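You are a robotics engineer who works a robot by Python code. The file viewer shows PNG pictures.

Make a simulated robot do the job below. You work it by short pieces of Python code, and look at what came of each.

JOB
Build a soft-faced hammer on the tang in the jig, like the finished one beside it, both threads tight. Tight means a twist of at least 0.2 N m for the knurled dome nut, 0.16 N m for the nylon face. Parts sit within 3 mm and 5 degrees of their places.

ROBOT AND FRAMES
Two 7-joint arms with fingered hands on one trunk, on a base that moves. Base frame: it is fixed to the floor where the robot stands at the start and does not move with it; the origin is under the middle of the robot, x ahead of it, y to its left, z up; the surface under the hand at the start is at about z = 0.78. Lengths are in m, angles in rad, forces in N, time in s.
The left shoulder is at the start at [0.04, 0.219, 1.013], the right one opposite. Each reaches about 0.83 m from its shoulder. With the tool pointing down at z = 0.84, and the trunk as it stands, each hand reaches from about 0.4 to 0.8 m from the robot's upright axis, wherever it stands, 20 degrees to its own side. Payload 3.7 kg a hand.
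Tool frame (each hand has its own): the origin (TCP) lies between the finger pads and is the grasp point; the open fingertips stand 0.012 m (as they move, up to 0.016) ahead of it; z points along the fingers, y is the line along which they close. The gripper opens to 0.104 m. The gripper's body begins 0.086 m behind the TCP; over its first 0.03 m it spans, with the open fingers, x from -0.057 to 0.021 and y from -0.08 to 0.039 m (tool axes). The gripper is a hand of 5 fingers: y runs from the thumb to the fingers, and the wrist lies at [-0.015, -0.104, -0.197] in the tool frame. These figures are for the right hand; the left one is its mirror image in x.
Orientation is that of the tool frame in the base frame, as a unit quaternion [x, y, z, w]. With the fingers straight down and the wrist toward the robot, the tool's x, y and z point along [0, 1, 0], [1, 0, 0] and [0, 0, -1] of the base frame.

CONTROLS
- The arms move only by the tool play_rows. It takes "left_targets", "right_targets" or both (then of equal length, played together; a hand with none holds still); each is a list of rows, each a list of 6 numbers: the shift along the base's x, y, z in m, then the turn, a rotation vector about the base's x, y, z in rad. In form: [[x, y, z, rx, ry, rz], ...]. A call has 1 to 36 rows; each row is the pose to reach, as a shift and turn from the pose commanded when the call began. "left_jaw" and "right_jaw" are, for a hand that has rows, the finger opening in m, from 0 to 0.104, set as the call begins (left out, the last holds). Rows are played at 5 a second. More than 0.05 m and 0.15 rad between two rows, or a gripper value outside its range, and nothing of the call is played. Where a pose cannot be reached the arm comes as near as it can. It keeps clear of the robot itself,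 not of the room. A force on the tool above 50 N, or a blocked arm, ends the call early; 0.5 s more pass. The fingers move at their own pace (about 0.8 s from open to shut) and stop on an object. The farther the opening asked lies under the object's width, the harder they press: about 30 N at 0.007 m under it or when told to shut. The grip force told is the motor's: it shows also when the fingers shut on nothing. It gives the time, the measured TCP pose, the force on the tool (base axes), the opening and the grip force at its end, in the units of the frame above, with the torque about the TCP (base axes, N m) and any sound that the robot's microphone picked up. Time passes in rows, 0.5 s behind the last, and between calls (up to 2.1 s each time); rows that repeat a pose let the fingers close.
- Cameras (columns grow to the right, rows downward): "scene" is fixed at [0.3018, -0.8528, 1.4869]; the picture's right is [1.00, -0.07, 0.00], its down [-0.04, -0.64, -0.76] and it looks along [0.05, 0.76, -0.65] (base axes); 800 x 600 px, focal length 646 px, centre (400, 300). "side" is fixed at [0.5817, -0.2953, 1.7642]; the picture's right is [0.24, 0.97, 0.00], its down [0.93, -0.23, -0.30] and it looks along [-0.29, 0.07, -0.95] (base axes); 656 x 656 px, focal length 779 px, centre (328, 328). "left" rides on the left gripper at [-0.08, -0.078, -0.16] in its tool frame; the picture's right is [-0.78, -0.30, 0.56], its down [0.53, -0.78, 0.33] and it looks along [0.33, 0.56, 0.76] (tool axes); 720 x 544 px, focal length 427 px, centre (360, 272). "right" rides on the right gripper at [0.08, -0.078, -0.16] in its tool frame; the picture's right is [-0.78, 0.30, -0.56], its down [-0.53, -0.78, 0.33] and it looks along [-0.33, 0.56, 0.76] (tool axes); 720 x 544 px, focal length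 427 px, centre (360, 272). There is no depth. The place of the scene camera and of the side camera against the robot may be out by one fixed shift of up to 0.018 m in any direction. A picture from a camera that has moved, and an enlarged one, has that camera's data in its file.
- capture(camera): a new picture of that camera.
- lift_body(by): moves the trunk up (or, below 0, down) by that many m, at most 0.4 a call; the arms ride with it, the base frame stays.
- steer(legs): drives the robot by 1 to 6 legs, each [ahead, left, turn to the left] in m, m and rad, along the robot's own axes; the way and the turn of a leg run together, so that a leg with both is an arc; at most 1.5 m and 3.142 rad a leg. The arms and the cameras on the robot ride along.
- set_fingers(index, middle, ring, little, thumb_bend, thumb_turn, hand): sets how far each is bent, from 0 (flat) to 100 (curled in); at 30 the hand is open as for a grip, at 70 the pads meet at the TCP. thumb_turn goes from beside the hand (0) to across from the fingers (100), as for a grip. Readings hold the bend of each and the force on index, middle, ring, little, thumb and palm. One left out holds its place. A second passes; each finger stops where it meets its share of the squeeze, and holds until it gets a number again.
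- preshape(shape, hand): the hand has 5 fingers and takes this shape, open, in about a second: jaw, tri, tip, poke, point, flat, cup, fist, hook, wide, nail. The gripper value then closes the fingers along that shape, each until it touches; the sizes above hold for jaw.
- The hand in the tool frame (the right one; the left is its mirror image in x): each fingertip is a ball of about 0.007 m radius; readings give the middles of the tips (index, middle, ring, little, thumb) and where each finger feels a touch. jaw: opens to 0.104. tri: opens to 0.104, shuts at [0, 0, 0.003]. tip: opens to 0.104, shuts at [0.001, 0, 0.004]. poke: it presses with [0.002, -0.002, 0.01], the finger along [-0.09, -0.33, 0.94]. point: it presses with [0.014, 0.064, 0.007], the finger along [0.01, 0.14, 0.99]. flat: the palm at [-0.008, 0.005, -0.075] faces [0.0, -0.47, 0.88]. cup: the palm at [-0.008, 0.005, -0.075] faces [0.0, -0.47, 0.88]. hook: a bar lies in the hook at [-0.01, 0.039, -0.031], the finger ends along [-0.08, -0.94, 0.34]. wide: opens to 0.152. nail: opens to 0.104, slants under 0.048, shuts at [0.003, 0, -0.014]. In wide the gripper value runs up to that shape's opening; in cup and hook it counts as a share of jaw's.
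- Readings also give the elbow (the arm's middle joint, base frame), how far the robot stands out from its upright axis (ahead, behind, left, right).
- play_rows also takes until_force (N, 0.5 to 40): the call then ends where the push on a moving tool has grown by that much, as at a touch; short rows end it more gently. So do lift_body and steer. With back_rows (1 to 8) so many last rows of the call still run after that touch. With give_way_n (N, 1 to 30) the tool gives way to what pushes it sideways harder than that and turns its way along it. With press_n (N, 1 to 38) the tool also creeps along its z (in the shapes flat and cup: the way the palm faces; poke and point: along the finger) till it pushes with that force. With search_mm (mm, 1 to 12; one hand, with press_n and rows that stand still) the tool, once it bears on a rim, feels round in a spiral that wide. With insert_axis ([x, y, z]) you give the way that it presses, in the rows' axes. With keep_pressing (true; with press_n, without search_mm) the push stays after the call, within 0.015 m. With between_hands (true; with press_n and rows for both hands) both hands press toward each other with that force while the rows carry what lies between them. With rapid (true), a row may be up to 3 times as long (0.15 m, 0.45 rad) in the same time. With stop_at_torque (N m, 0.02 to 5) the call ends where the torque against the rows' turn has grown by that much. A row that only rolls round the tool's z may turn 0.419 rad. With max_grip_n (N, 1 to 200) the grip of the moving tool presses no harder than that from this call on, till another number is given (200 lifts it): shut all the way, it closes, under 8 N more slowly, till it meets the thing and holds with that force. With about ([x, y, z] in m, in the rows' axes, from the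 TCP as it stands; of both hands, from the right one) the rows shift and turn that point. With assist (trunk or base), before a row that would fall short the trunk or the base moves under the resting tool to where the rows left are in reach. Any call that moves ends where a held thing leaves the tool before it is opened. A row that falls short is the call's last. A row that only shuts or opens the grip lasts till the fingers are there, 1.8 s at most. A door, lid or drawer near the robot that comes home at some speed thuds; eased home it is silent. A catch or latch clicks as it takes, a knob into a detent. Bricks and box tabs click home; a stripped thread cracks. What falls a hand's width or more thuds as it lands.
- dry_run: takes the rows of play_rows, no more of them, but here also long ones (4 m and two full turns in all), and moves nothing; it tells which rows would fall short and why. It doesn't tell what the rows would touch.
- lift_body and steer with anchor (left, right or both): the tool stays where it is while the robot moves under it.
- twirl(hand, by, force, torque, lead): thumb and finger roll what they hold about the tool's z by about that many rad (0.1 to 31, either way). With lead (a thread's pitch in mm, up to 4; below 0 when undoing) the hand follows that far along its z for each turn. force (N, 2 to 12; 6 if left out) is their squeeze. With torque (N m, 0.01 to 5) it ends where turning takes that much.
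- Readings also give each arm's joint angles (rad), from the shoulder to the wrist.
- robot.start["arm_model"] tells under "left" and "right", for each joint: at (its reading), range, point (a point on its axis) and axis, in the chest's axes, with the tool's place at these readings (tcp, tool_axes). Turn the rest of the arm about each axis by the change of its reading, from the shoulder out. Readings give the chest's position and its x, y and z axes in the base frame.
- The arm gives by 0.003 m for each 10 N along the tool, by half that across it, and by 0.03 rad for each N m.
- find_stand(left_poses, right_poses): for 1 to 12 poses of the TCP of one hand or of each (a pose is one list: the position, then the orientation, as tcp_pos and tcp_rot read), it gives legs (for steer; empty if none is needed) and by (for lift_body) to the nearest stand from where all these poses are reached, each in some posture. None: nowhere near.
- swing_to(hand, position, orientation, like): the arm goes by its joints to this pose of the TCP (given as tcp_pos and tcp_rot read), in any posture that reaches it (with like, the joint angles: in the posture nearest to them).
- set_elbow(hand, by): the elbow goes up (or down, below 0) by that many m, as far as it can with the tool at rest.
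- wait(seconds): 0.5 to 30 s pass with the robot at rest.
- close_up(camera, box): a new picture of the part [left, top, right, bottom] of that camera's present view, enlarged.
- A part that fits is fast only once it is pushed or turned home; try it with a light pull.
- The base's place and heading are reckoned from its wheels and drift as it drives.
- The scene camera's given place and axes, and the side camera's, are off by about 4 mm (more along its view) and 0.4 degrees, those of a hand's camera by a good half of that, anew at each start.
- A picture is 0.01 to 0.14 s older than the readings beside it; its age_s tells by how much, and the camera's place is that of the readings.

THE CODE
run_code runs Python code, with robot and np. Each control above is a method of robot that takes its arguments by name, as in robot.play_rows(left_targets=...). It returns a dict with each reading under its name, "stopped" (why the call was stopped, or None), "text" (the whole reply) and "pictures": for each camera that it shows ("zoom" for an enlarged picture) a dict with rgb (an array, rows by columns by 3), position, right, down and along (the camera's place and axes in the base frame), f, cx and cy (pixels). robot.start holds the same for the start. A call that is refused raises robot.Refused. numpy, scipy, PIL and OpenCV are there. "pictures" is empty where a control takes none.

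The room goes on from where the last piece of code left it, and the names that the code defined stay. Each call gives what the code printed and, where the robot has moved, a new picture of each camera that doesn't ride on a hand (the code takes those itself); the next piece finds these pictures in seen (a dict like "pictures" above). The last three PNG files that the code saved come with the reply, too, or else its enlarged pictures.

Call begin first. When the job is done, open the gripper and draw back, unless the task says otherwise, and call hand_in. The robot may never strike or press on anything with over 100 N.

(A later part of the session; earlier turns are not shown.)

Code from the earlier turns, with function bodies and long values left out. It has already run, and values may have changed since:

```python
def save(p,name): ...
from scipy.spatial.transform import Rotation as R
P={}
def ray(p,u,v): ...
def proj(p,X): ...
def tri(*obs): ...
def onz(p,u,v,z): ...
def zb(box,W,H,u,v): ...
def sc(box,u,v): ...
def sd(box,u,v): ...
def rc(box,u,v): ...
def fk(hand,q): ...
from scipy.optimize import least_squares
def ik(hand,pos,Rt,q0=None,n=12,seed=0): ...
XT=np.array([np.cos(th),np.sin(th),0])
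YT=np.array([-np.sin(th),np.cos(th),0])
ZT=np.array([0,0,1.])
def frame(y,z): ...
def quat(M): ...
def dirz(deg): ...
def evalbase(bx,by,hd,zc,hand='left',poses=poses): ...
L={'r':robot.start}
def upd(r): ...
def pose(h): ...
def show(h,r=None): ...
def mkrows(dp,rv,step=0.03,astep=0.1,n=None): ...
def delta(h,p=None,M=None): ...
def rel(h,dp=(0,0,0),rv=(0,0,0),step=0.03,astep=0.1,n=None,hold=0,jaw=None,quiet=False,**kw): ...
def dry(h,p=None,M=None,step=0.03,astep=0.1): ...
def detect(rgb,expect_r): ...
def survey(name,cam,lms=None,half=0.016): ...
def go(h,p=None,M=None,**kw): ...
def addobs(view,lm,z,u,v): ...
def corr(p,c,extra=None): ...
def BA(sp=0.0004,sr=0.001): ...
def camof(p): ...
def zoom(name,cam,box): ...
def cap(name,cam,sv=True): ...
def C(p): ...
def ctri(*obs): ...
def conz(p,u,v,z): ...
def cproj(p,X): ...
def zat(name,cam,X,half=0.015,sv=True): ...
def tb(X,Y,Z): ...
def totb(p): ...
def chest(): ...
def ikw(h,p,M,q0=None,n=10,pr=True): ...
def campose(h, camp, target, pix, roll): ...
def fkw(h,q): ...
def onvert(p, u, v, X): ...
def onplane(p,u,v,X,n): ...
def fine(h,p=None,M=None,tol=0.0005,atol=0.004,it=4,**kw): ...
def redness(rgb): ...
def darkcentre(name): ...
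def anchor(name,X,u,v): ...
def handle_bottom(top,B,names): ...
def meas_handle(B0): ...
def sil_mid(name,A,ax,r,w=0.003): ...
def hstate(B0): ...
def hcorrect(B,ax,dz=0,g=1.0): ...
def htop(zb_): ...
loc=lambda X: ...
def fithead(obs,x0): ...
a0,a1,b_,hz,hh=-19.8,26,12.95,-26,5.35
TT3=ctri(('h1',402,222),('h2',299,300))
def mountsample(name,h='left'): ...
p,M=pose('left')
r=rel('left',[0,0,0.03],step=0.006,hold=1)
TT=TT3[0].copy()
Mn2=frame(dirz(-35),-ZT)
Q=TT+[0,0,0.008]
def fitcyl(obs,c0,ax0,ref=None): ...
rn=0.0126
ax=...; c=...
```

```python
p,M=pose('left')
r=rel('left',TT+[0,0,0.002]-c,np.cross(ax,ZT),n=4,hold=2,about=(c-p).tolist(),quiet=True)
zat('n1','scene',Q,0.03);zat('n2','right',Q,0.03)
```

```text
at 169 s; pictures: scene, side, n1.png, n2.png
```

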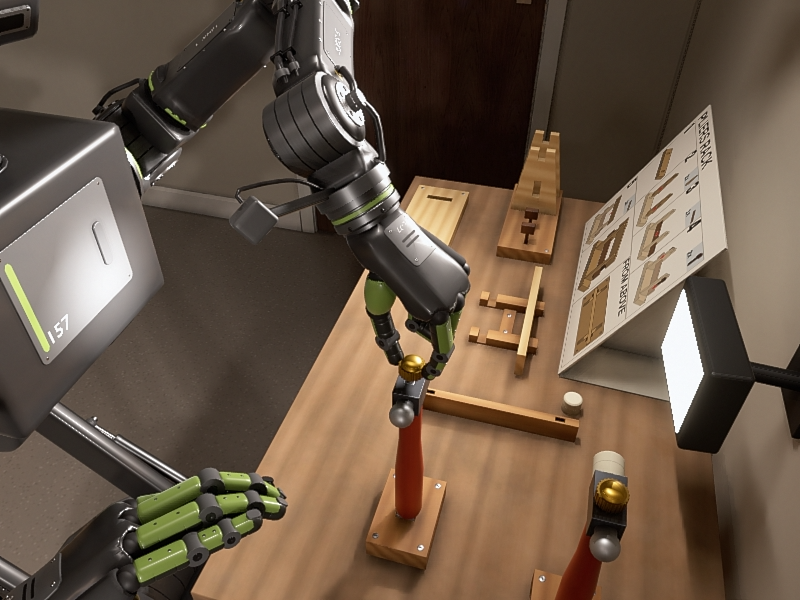

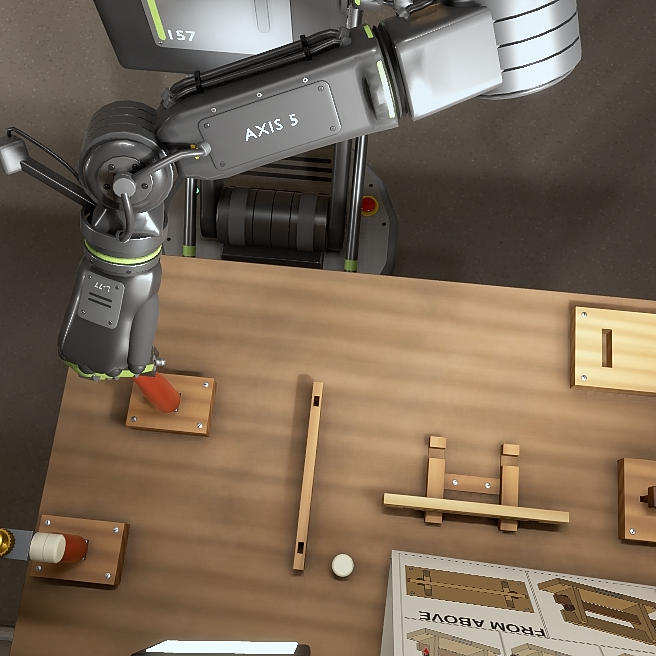

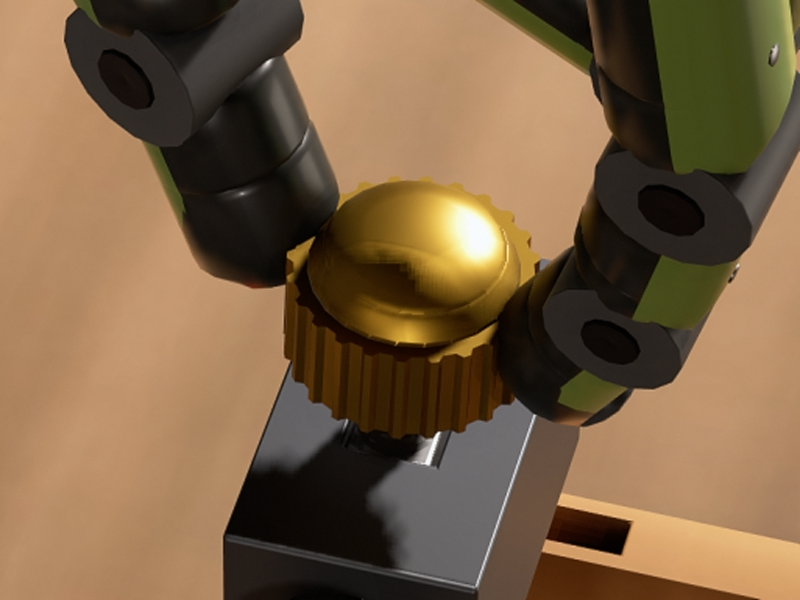

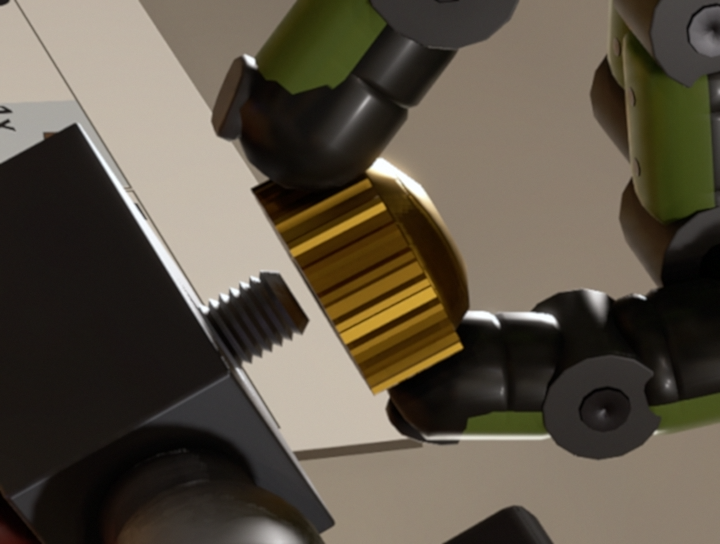

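```python
print(anchor('n2',TT,293.5,296.5))
c,ax=fitcyl([('n2',0,rn,251,188,1),('n2',0,rn,374,395,1),('n2',0.011,rn,463,347,1),
('n1',0.011,rn,286,260),('n1',0.011,rn,540,262),('n1',0.011,rn,415,361),('n1',0.011,rn,395,177),('n1',0.011,rn,513,213),('n1',0,rn,415,439),('n1',0,rn,335,418),('n1',0,rn,492,416),('n1',0,rn,285,355)],TT+[0,0,0.002],ZT)
```

```text
[ -2.7228 -11.7093]
res [-2.2 -0.7  1.6  0.3 -0.   1.1 -0.7 -1.6 -0.1 -2.1 -0.6  0.5 -0.6 -1.9 -2.2] 
centre [0.92 0.1  2.02] axis [0.0368 0.0025 0.9993]
at 169 s; pictures: none, as the robot has not moved
```

```python
p,M=pose('left')
r=rel('left',np.r_[(TT-c)[:2],-0.001],0.7*np.cross(ax,ZT),n=2,hold=1,about=(c-p).tolist(),quiet=True)
r=rel('left',[0,0,-0.006],n=8,until_force=2.2)
print(r.get('left_touch'))
zat('n1','scene',Q,0.03);zat('n2','right',Q,0.03)
```

```text
left t 171.4 stop: None | pos [ 0.3421 -0.4351  1.0449] rot [0.888, 0.46, 0.004, 0.001] F [0.1, 1.2, -0.4] Tq [0.02, -0.01, 0.0] gap 0.0182 grip 9.0 ff [9.1, 0.1, 0.0, 0.0, 8.9, 0.1] q [2.295, 0.23, -1.932, 1.667, 1.656, -1.065, 1.178] elb [0.2545, -0.0691, 1.2841]
[[-0.0011, 0.0127, 0.0045], None, None, None, [0.0011, -0.0114, 0.0034]]
at 172 s; pictures: scene, side, n1.png, n2.png
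```

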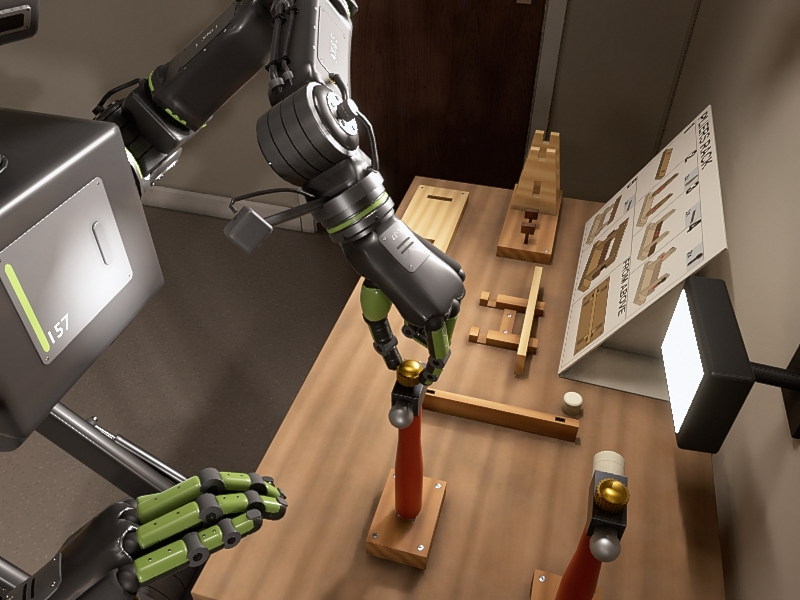

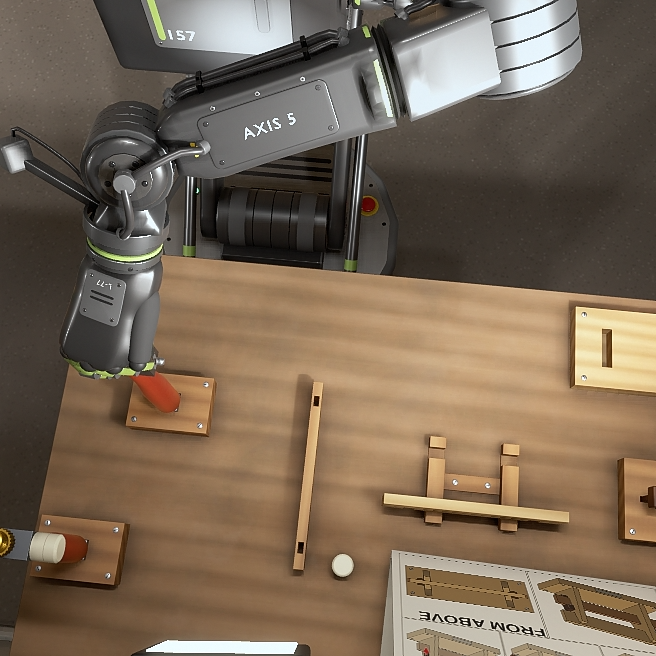

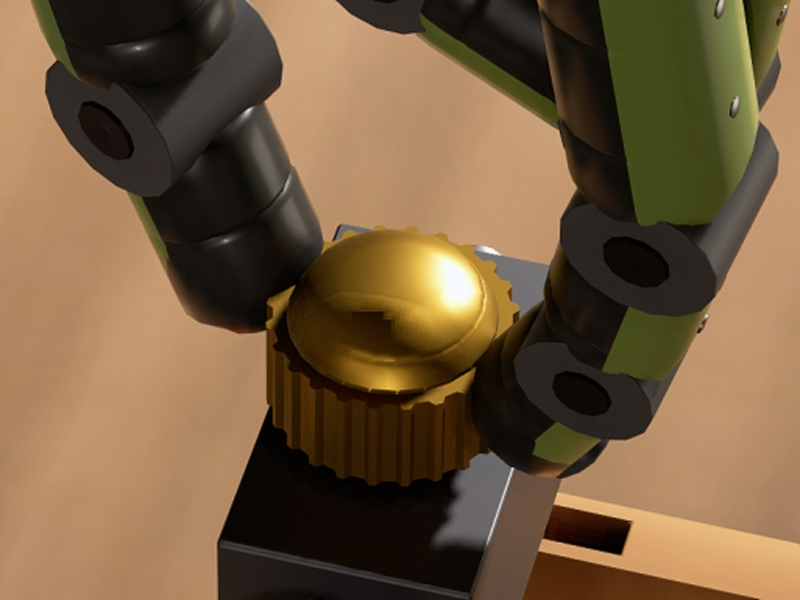

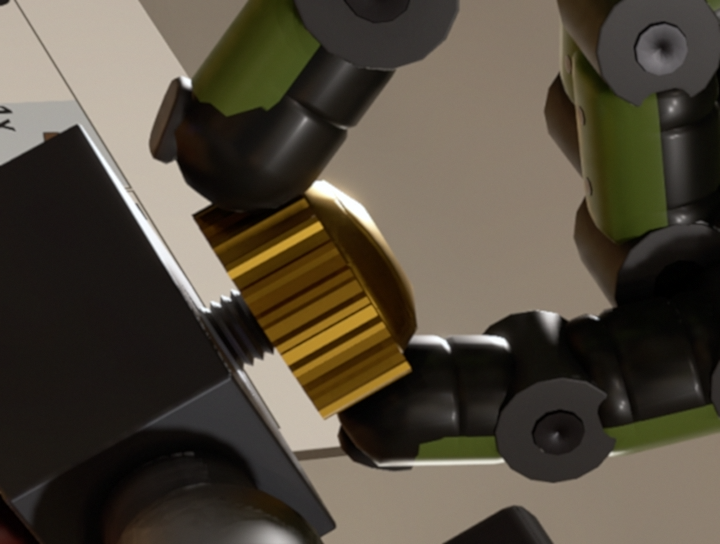

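```python
r=rel('left',[0,0,-0.003],n=6,until_force=2.2,hold=2);print(r.get('left_mean force'),r.get('left_touch'))
zat('n1','scene',Q-[0,0,0.005],0.03);zat('n2','right',Q-[0,0,0.005],0.03)
```

```text
left t 173.3 stop: stopped in row 6 (left hand): the force on the tool changed by as much as was asked; the commanded pose now lies on the row's line, as far along as the tool got | pos [ 0.3423 -0.435   1.0443] rot [0.888, 0.46, 0.004, 0.001] F [0.1, 1.1, 0.8] Tq [-0.02, -0.03, -0.04] gap 0.0183 grip 9.0 ff [9.0, 0.0, 0.0, 0.1, 9.2, 0.0] q [2.292, 0.23, -1.932, 1.667, 1.655, -1.065, 1.176] elb [0.2497, -0.0732, 1.282]
None [[-0.0004, 0.0127, 0.0043], None, None, None, [0.001, -0.0114, 0.0031]]
at 173 s; pictures: scene, side, n1.png, n2.png
```

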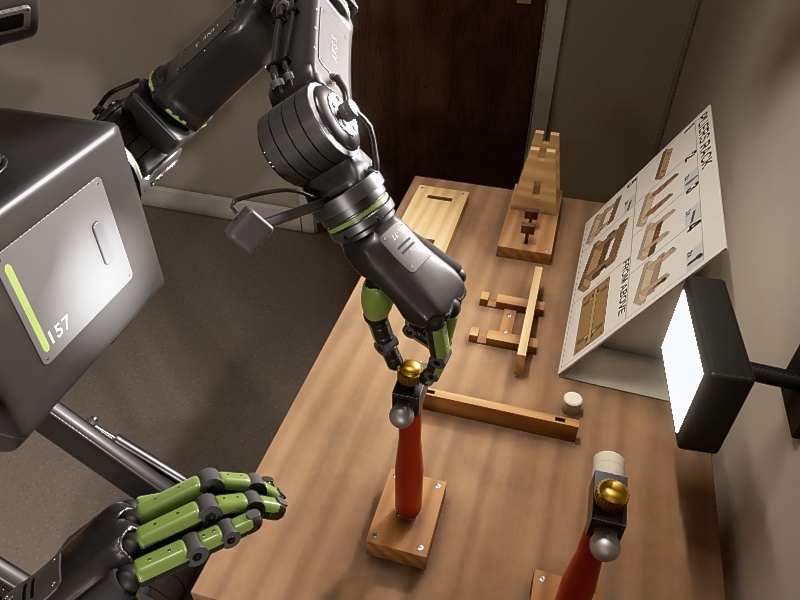

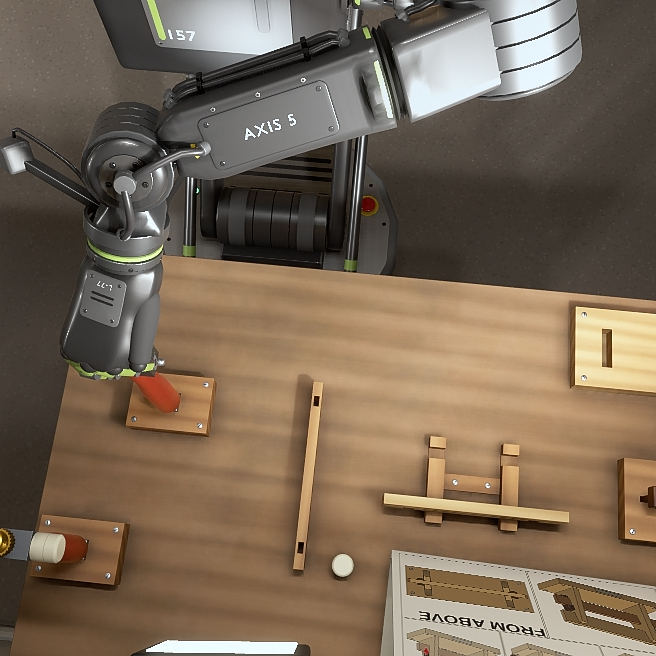

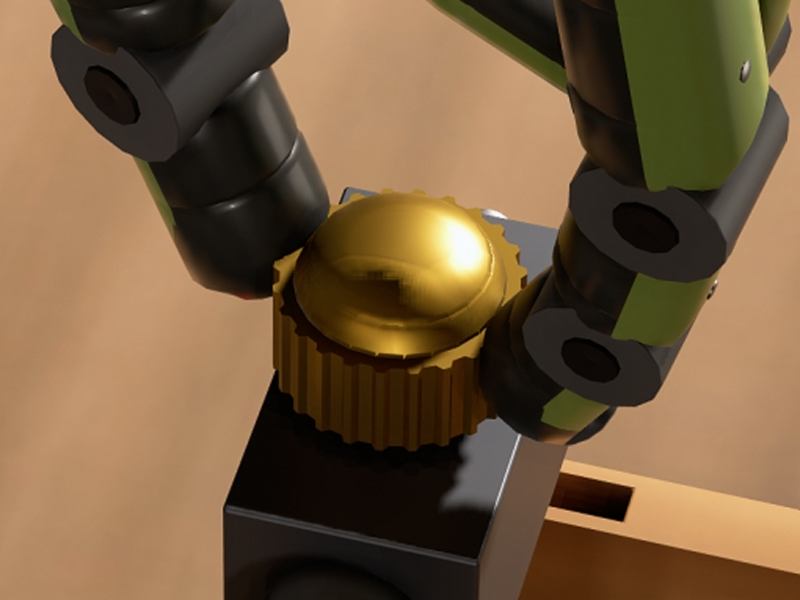

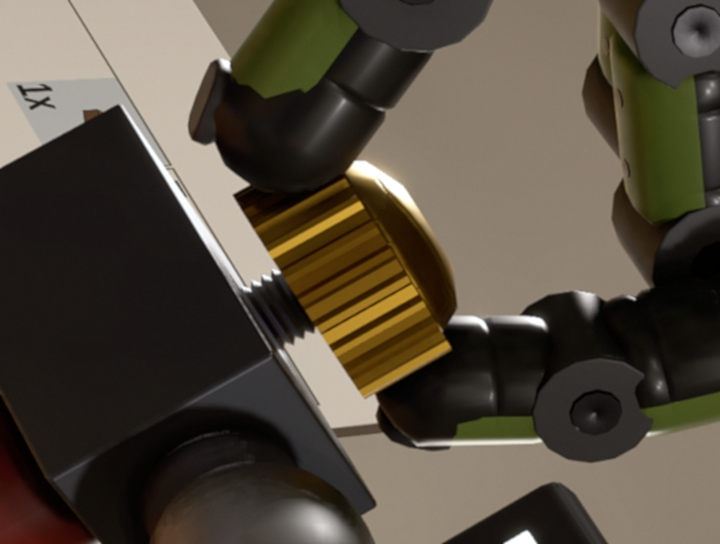

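```python
r=rel('left',[0,0.0006,-0.0003],n=1,hold=1,quiet=True)
r=upd(robot.twirl(hand='left',by=3.14,force=6,torque=0.08,lead=1.25));show('left')
print({k:v for k,v in r.items() if not k.startswith(('left_','right_','chest','text','pictures'))});print([l for l in r['text'].split('\n') if not l.startswith(('right_','chest'))])
zat('n1','scene',Q-[0,0,0.005],0.03);zat('n2','right',Q-[0,0,0.005],0.03)
```

```text
left t 188.4 stop: None | pos [ 0.3417 -0.4336  1.044 ] rot [0.888, 0.459, 0.004, 0.001] F [0.7, 0.5, -0.1] Tq [0.01, 0.0, 0.0] gap 0.0265 grip 0.1 ff [0.0, 0.1, 0.0, 0.0, 0.1, 0.0] q [2.292, 0.232, -1.932, 1.672, 1.651, -1.065, 1.18] elb [0.2512, -0.0688, 1.2847]
{'stopped': None, 'clock': 188.4, 'trunk travel left (down, up)': [-0.32, 0.152], 'robot x, y, heading': [-0.105, -0.2351, -0.336], 'stands out': [0.533, 0.39, 0.337, 0.601], 'fingers rolled': 3.159, 'strokes': 7}
['clock: 188.4', 'left_tcp_pos: [0.3417, -0.4336, 1.044]', 'left_tcp_rot: [0.888, 0.459, 0.004, 0.001]', 'left_contact_force: [0.7, 0.5, -0.1]', 'left_ft_torque: [0.01, 0.0, 0.0]', 'left_finger_gap: 0.0265', 'left_grip_force: 0.1', 'left_shape: tip', 'left_bend: [58.0, 96.0, 98.0, 99.0, 59.0, 100.0]', 'left_finger forces: [0.0, 0.1, 0.0, 0.0, 0.1, 0.0]', 'left_fingertips: [[0.0004, 0.0215, 0.0054], [0.0076, -0.0015, -0.0509], [0.0242, -0.0056, -0.0595], [0.0361, -0.0065, -0.0664], [-0.0002, -0.0221, 0.0026]]', 'left_joint angles: [2.292, 0.232, -1.932, 1.672, 1.651, -1.065, 1.18]', 'left_elbow: [0.2512, -0.0688, 1.2847]', 'trunk travel left (down, up): [-0.32, 0.152]', 'robot x, y, heading: [-0.105, -0.2351, -0.336]', 'stands out: [0.533, 0.39, 0.337, 0.601]', 'fingers rolled: 3.159', 'strokes: 7']
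at 188 s; pictures: scene, side, n1.png, n2.png
```

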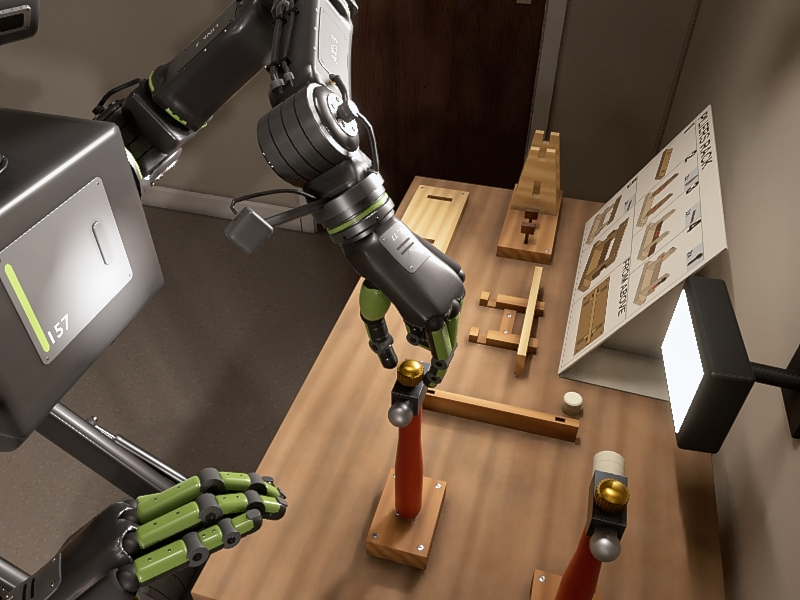

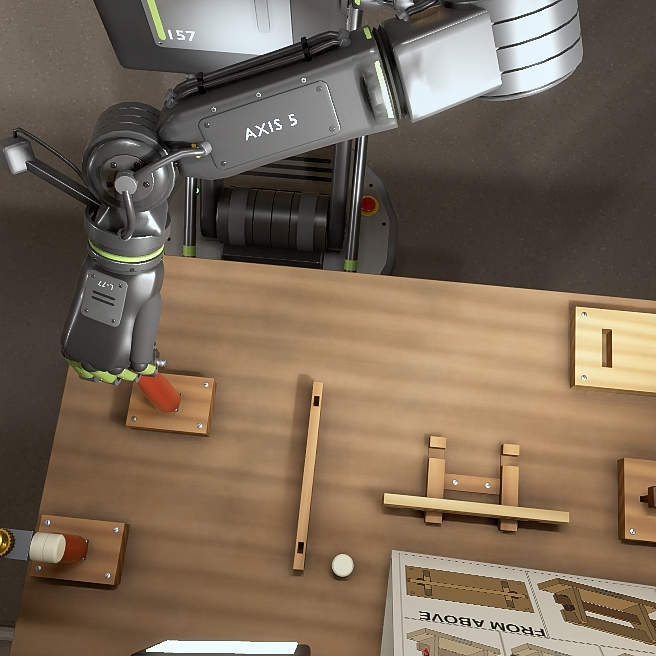

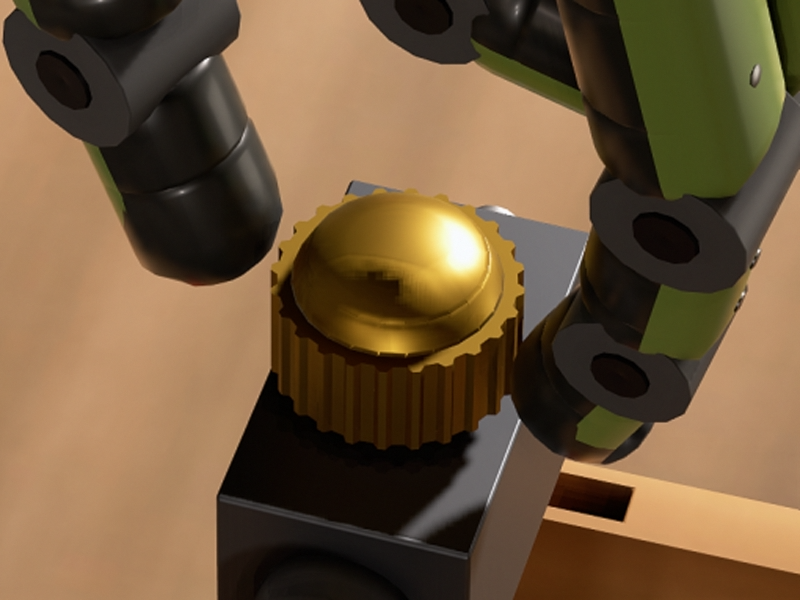

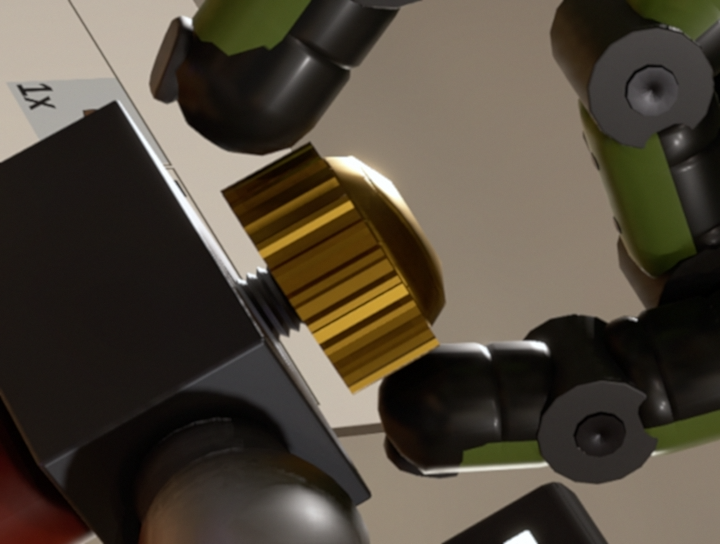

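```python
P['n2']=dict(P['n2'],cx=P['n2']['cx']-2.7,cy=P['n2']['cy']-11.7)
c,ax=fitcyl([('n2',0,rn,221,191,1),('n2',0,rn,353,394,1),('n2',0.011,rn,439,343,1),('n2',0.011,rn,311,142,1),('n1',0.011,rn,271,272,1),('n1',0.011,rn,525,278,1),('n1',0.011,rn,415,372),('n1',0.011,rn,411,188),('n1',0,rn,400,450)],TT+[0,0,-0.005],ZT)
top,bot,rv,Rm=fithead([('n1',(a1,b_,0),351,180),('n1',(a0,-b_,0),470,553),('n1',(a0,b_,0),218,494),('n2',(a1,b_,0),117,100),('n2',(a0,b_,0),262,340),('n2',(a0,-b_,0),371,496),('n2',(a0,b_,hz),45,467)],TT+[0,0,-0.009])
r=upd(robot.twirl(hand='left',by=12.5,force=6,torque=0.08,lead=1.25));show('left');print(r.get('fingers rolled'),r.get('strokes'))
zat('n1','scene',Q-[0,0,0.015],0.035);zat('n2','right',Q-[0,0,0.015],0.035)
```

```text
res [-1.  -1.6  0.8  1.1  1.7  2.5 -1.2 -2.4 -1.1  1.8  1.6  2.7  0.7 -1.7  0.8] 
centre [-0.39  0.39 -5.32] axis [0.005  0.0013 1.    ]
rms 2.33 max 4.5 top [ 0.04  0.71 -9.52] bottom [  0.05   0.5  -35.52] rot(tb) [-0.0081 -0.0003 -0.0172]
left t 230.3 stop: None | pos [ 0.3421 -0.4345  1.0406] rot [0.888, 0.459, 0.004, 0.001] F [-0.7, 0.0, -0.4] Tq [0.0, 0.01, 0.0] gap 0.0296 grip 0.1 ff [0.0, 0.0, 0.0, 0.0, 0.0, 0.1] q [2.288, 0.234, -1.936, 1.676, 1.646, -1.061, 1.185] elb [0.2493, -0.0695, 1.2826]
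12.479 20
at 230 s; pictures: scene, side, n1.png, n2.png
```

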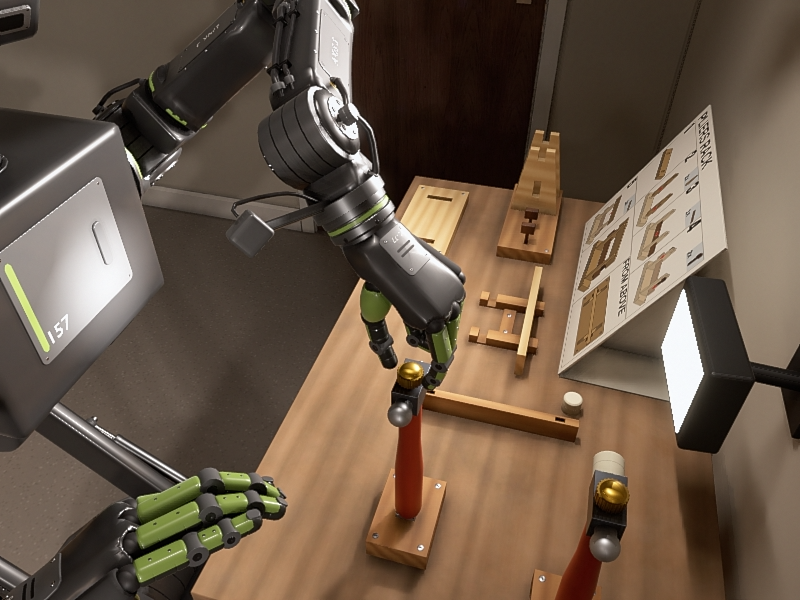

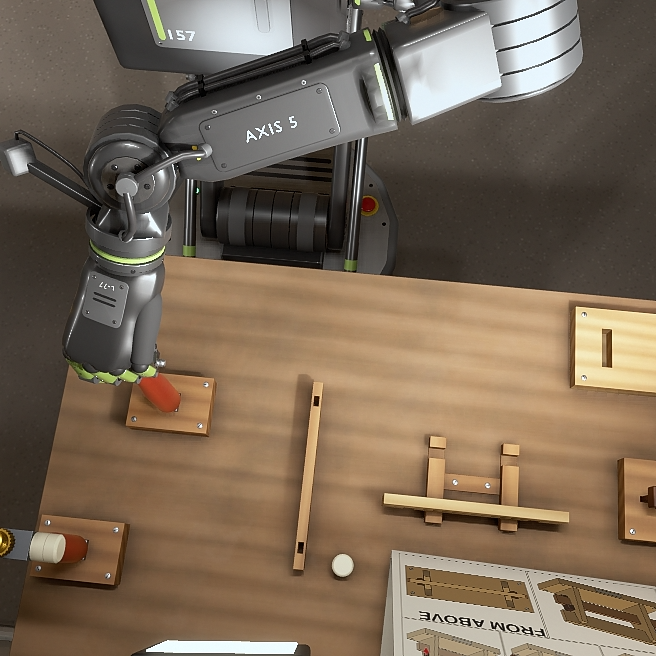

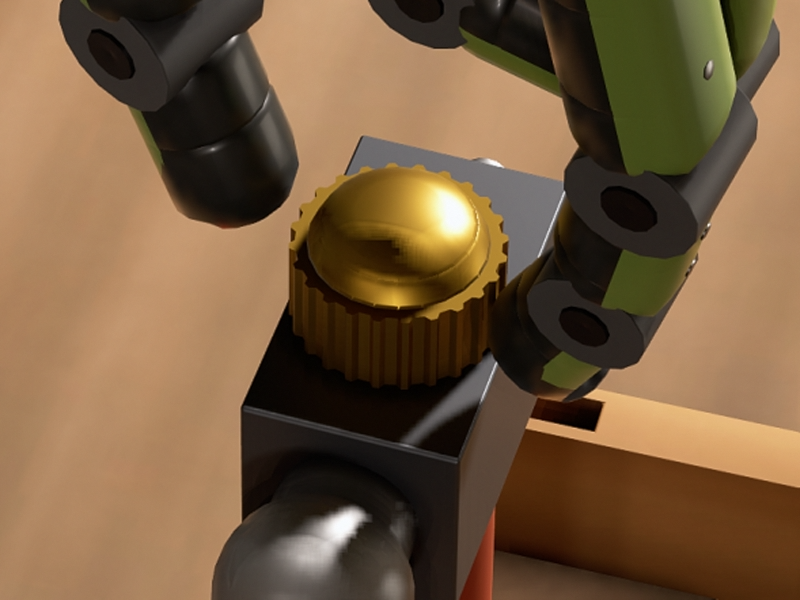

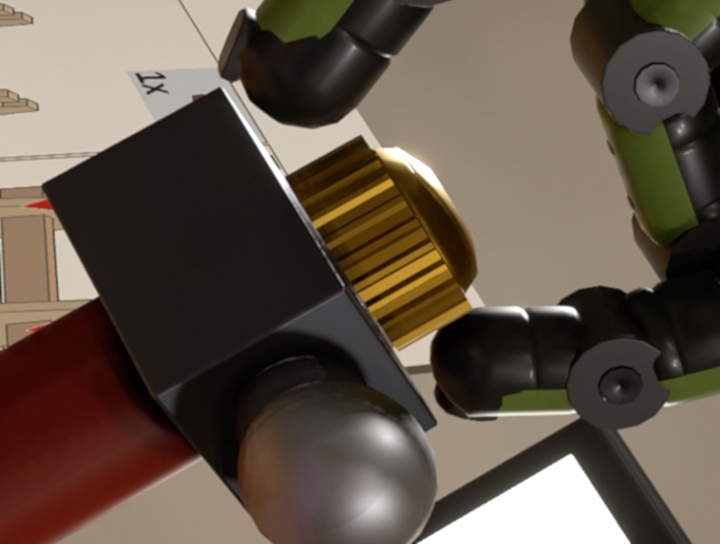

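```python
def rfix(n): P[n]=dict(P[n],cx=P[n]['cx']-2.7*P[n]['f']/fR,cy=P[n]['cy']-11.7*P[n]['f']/fR)
fR=P['n2']['f']*0.035/0.03;rfix('n2')
c,ax=fitcyl([('n2',0,rn,287,177,1),('n2',0,rn,398,350,1),('n2',0.011,rn,472,307,1),('n2',0.011,rn,361,135,1),('n1',0.011,rn,290,238,1),('n1',0.011,rn,509,242,1),('n1',0.011,rn,406,322),('n1',0.011,rn,400,163),('n1',0,rn,400,389)],TT+[0,0,-0.008],ZT)
top,bot,rv,Rm=fithead([('n1',(a1,b_,0),362,136),('n1',(a0,-b_,0),459,460),('n1',(a0,b_,0),242,407),('n2',(a1,b_,0),222,86),('n2',(a0,b_,0),345,287),('n2',(a0,-b_,0),437,426),('n2',(a0,b_,hz),157,395),('n2',(a1,b_,hz),42,185)],TT+[0,0,-0.009])
```

```text
res [-3.2 -1.   1.3  1.   1.5  1.4 -0.6 -1.9 -0.9  0.4  1.4  0.9 -0.3 -1.6  0.1] 
centre [-0.35  0.6  -8.82] axis [0.0003 0.0009 1.    ]
rms 1.79 max 3.8 top [ 0.04  0.62 -9.4 ] bottom [ -0.12   0.56 -35.4 ] rot(tb) [-0.0026  0.0059 -0.0319]
at 230 s; pictures: none, as the robot has not moved
```

```python
r=upd(robot.twirl(hand='left',by=6,force=7,torque=0.06,lead=0.8));show('left');print(r.get('fingers rolled'),r.get('strokes'));print([l for l in r['text'].split('\n') if not l.startswith(('right_','chest','left_'))])
zat('n1','scene',Q-[0,0,0.015],0.035);zat('n2','right',Q-[0,0,0.015],0.035)
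```

```text
left t 247.0 stop: None | pos [ 0.3434 -0.4331  1.0392] rot [0.888, 0.459, 0.004, 0.001] F [0.6, 0.0, 0.8] Tq [0.0, 0.01, 0.03] gap 0.0292 grip 0.0 ff [0.0, 0.1, 0.0, 0.0, 0.0, 0.0] q [2.286, 0.234, -1.936, 1.677, 1.642, -1.059, 1.189] elb [0.252, -0.0702, 1.2809]
6.074 7
['clock: 247.0', 'trunk travel left (down, up): [-0.32, 0.152]', 'robot x, y, heading: [-0.105, -0.2351, -0.336]', 'stands out: [0.534, 0.39, 0.337, 0.601]', 'fingers rolled: 6.074', 'strokes: 7']
at 248 s; pictures: scene, side, n1.png, n2.png
```

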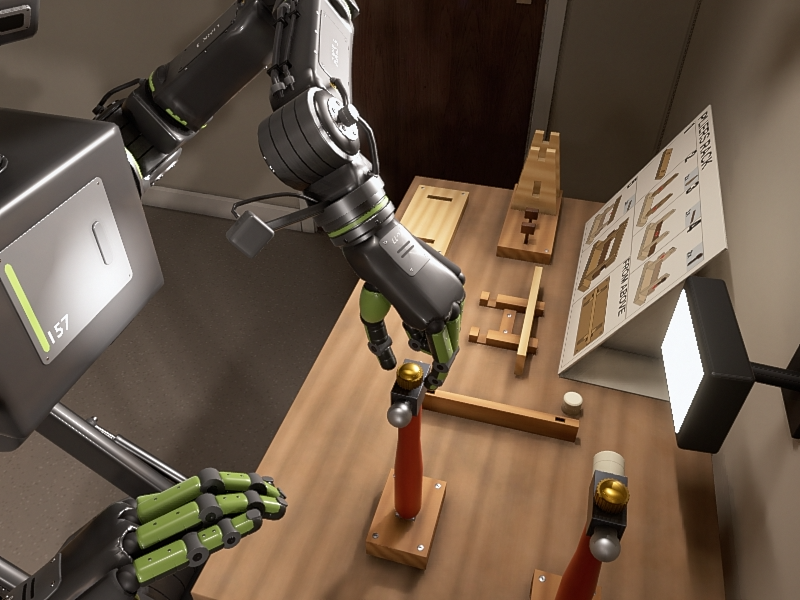

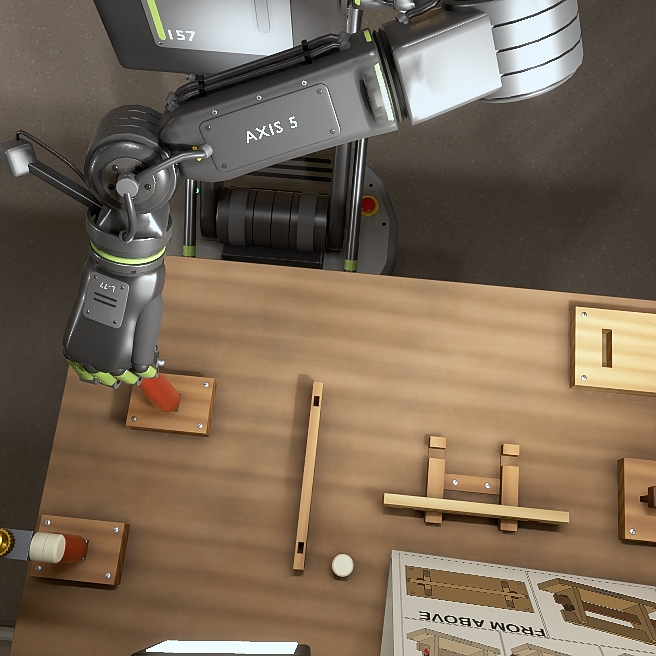

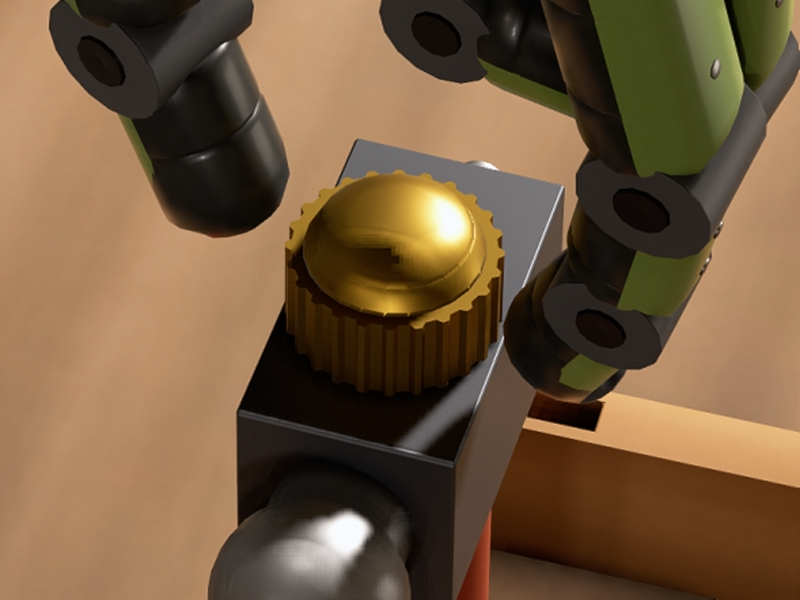

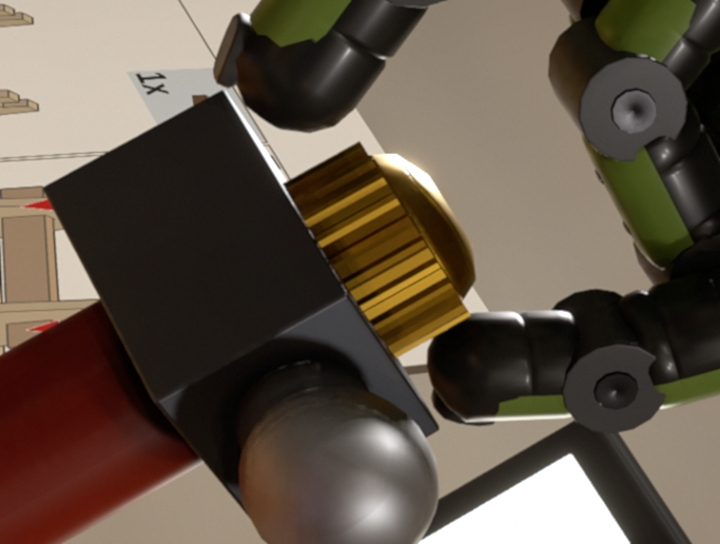

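```python
def mt(h='left',n=4):
    Ts=[];Fs=[]
    for i in range(n):
        r=upd(robot.wait(seconds=0.5));Ts.append(r[h+'_ft_torque']);Fs.append(r[h+'_mean force'])
    return np.mean(Ts,0),np.mean(Fs,0)
p,M=pose('left');ab=np.r_[(TT-p)[:2]*0.5,0];print(ab)
r=rel('left',[0,0,0.0007],[0,0,0.5],n=5,hold=1,jaw=0.034,about=ab.tolist())
T0,F0_=mt();print('zero',T0,F0_)
r=rel('left',jaw=0.0,hold=6,max_grip_n=24);print(r.get('left_touch'))
print(mt())
for i in range(6):
    r=rel('left',[0,0,0],[0,0,-0.06],n=2,hold=1,quiet=True,stop_at_torque=0.2);Tq,F=mt(n=3);print(i,r['stopped'],'Tq',Tq,'F',F,r['left_grip_force'],r.get('left_touch'))
    if abs(Tq[2]-T0[2])>0.15 or np.linalg.norm(F)>6: break
zat('n1','scene',Q-[0,0,0.015],0.035);zat('n2','right',Q-[0,0,0.015],0.035)
```

```text
[-0.0007 -0.0014  0.    ]
left t 249.2 stop: None | pos [ 0.3415 -0.4326  1.0424] rot [0.748, 0.664, 0.005, -0.001] F [-0.3, -0.4, -0.5] Tq [0.01, 0.04, 0.0] gap 0.034 grip 0.1 ff [0.0, 0.1, 0.0, 0.0, 0.0, 0.1] q [2.36, 0.058, -2.002, 1.581, 1.71, -1.29, 1.639] elb [0.2232, -0.1177, 1.303]
zero [ 0.005 -0.025  0.01 ] [ 0.19 -0.01  0.06]
left t 253.2 stop: stopped in row 5 (left hand): the held thing left the tool; the commanded pose is now the measured one | pos [ 0.342  -0.4318  1.0418] rot [0.748, 0.663, 0.006, 0.0] F [-0.2, 1.8, 0.7] Tq [0.0, 0.02, -0.01] gap 0.0 grip 14.0 ff [1.2, 0.0, 0.1, 0.0, 1.6, 0.0] q [2.36, 0.061, -2.002, 1.581, 1.71, -1.29, 1.634] elb [0.2227, -0.115, 1.3049]
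[[-0.0061, 0.0034, 0.0058], None, None, None, [-0.0048, -0.0083, 0.0034]]
(array([-0.005 , -0.0125,  0.0275]), array([ 1.3375,  2.61  , -0.18  ]))
0 None Tq [ 0.0233 -0.0033  0.0133] F [ 1.5933  3.0533 -0.2467] 23.8 None
1 None Tq [0.0133 0.     0.0067] F [ 1.4067  3.2533 -0.1267] 24.4 None
2 None Tq [-0.0133  0.0133 -0.01  ] F [ 1.55    3.0533 -0.4833] 24.3 None
3 None Tq [-0.0033 -0.01    0.0067] F [1.5733 3.24   0.22  ] 23.8 None
4 None Tq [0.0167 0.0033 0.    ] F [1.5633 2.6267 0.2433] 23.6 None
5 None Tq [ 0.01    0.0167 -0.0033] F [1.7567 2.8233 0.42  ] 24.2 None
at 269 s; pictures: scene, side, n1.png, n2.png
```

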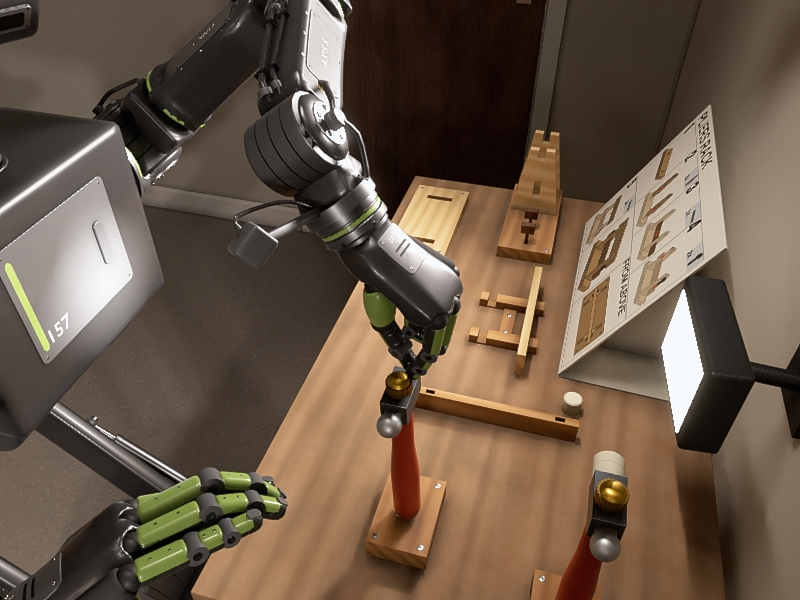

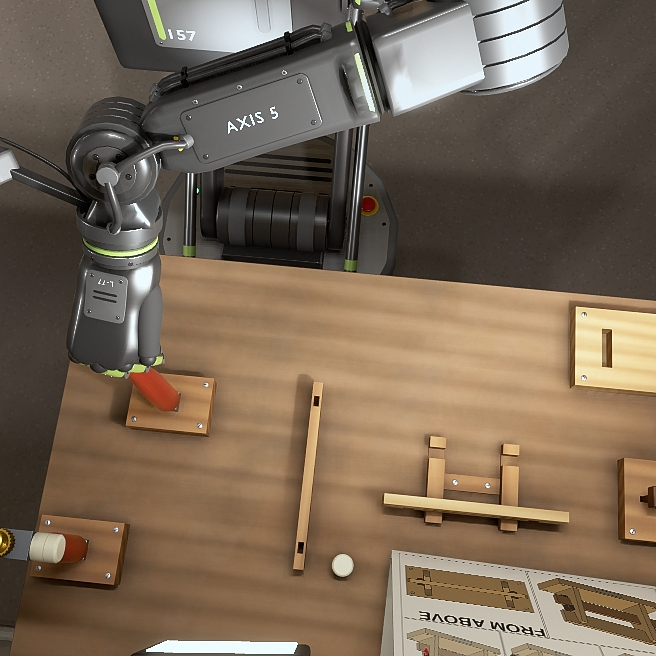

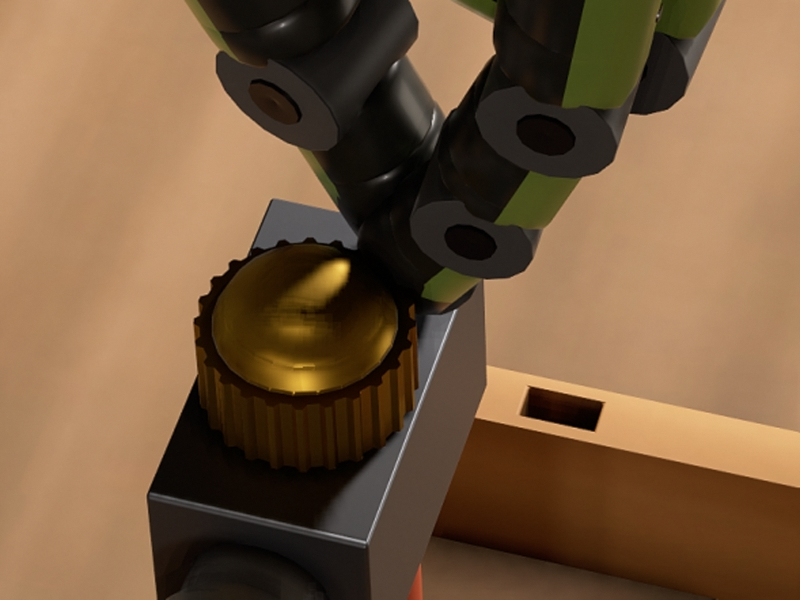

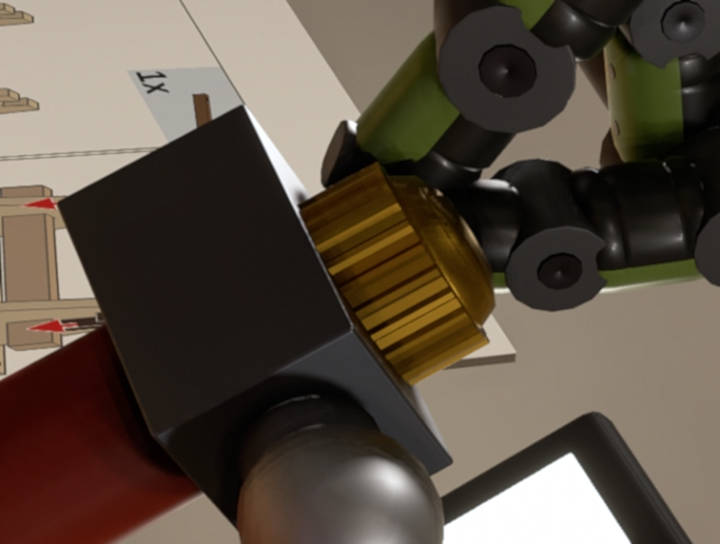

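```python
d=np.array([0.45,0.89,0])
r=rel('left',d*0.02,n=14,hold=2);print(r['left_mean force'])
r=rel('left',[0,0,0.035],n=5,hold=1)
zat('n1','scene',Q-[0,0,0.015],0.035);zat('n2','right',Q-[0,0,0.015],0.035);zat('base','scene',[TT[0],TT[1],0.815],0.03)
```

```text
left t 271.9 stop: None | pos [ 0.3518 -0.4152  1.0418] rot [0.855, 0.519, 0.007, 0.0] F [-0.5, 1.0, 0.3] Tq [0.01, 0.03, -0.01] gap 0.0 grip 23.5 ff [0.1, 0.1, 0.0, 0.0, 0.1, 0.0] q [2.313, 0.246, -1.962, 1.7, 1.628, -1.121, 1.307] elb [0.2478, -0.0654, 1.2904]
[-0.27, 0.34, -0.17]
left t 273.6 stop: None | pos [ 0.3512 -0.4147  1.0762] rot [0.855, 0.519, 0.007, 0.0] F [0.9, 0.8, -0.3] Tq [-0.01, -0.01, -0.03] gap 0.0 grip 23.9 ff [0.0, 0.0, 0.1, 0.0, 0.0, 0.0] q [2.342, 0.251, -1.911, 1.639, 1.691, -1.183, 1.232] elb [0.2433, -0.0618, 1.2933]
at 274 s; pictures: scene, side, n1.png, n2.png, base.png
```

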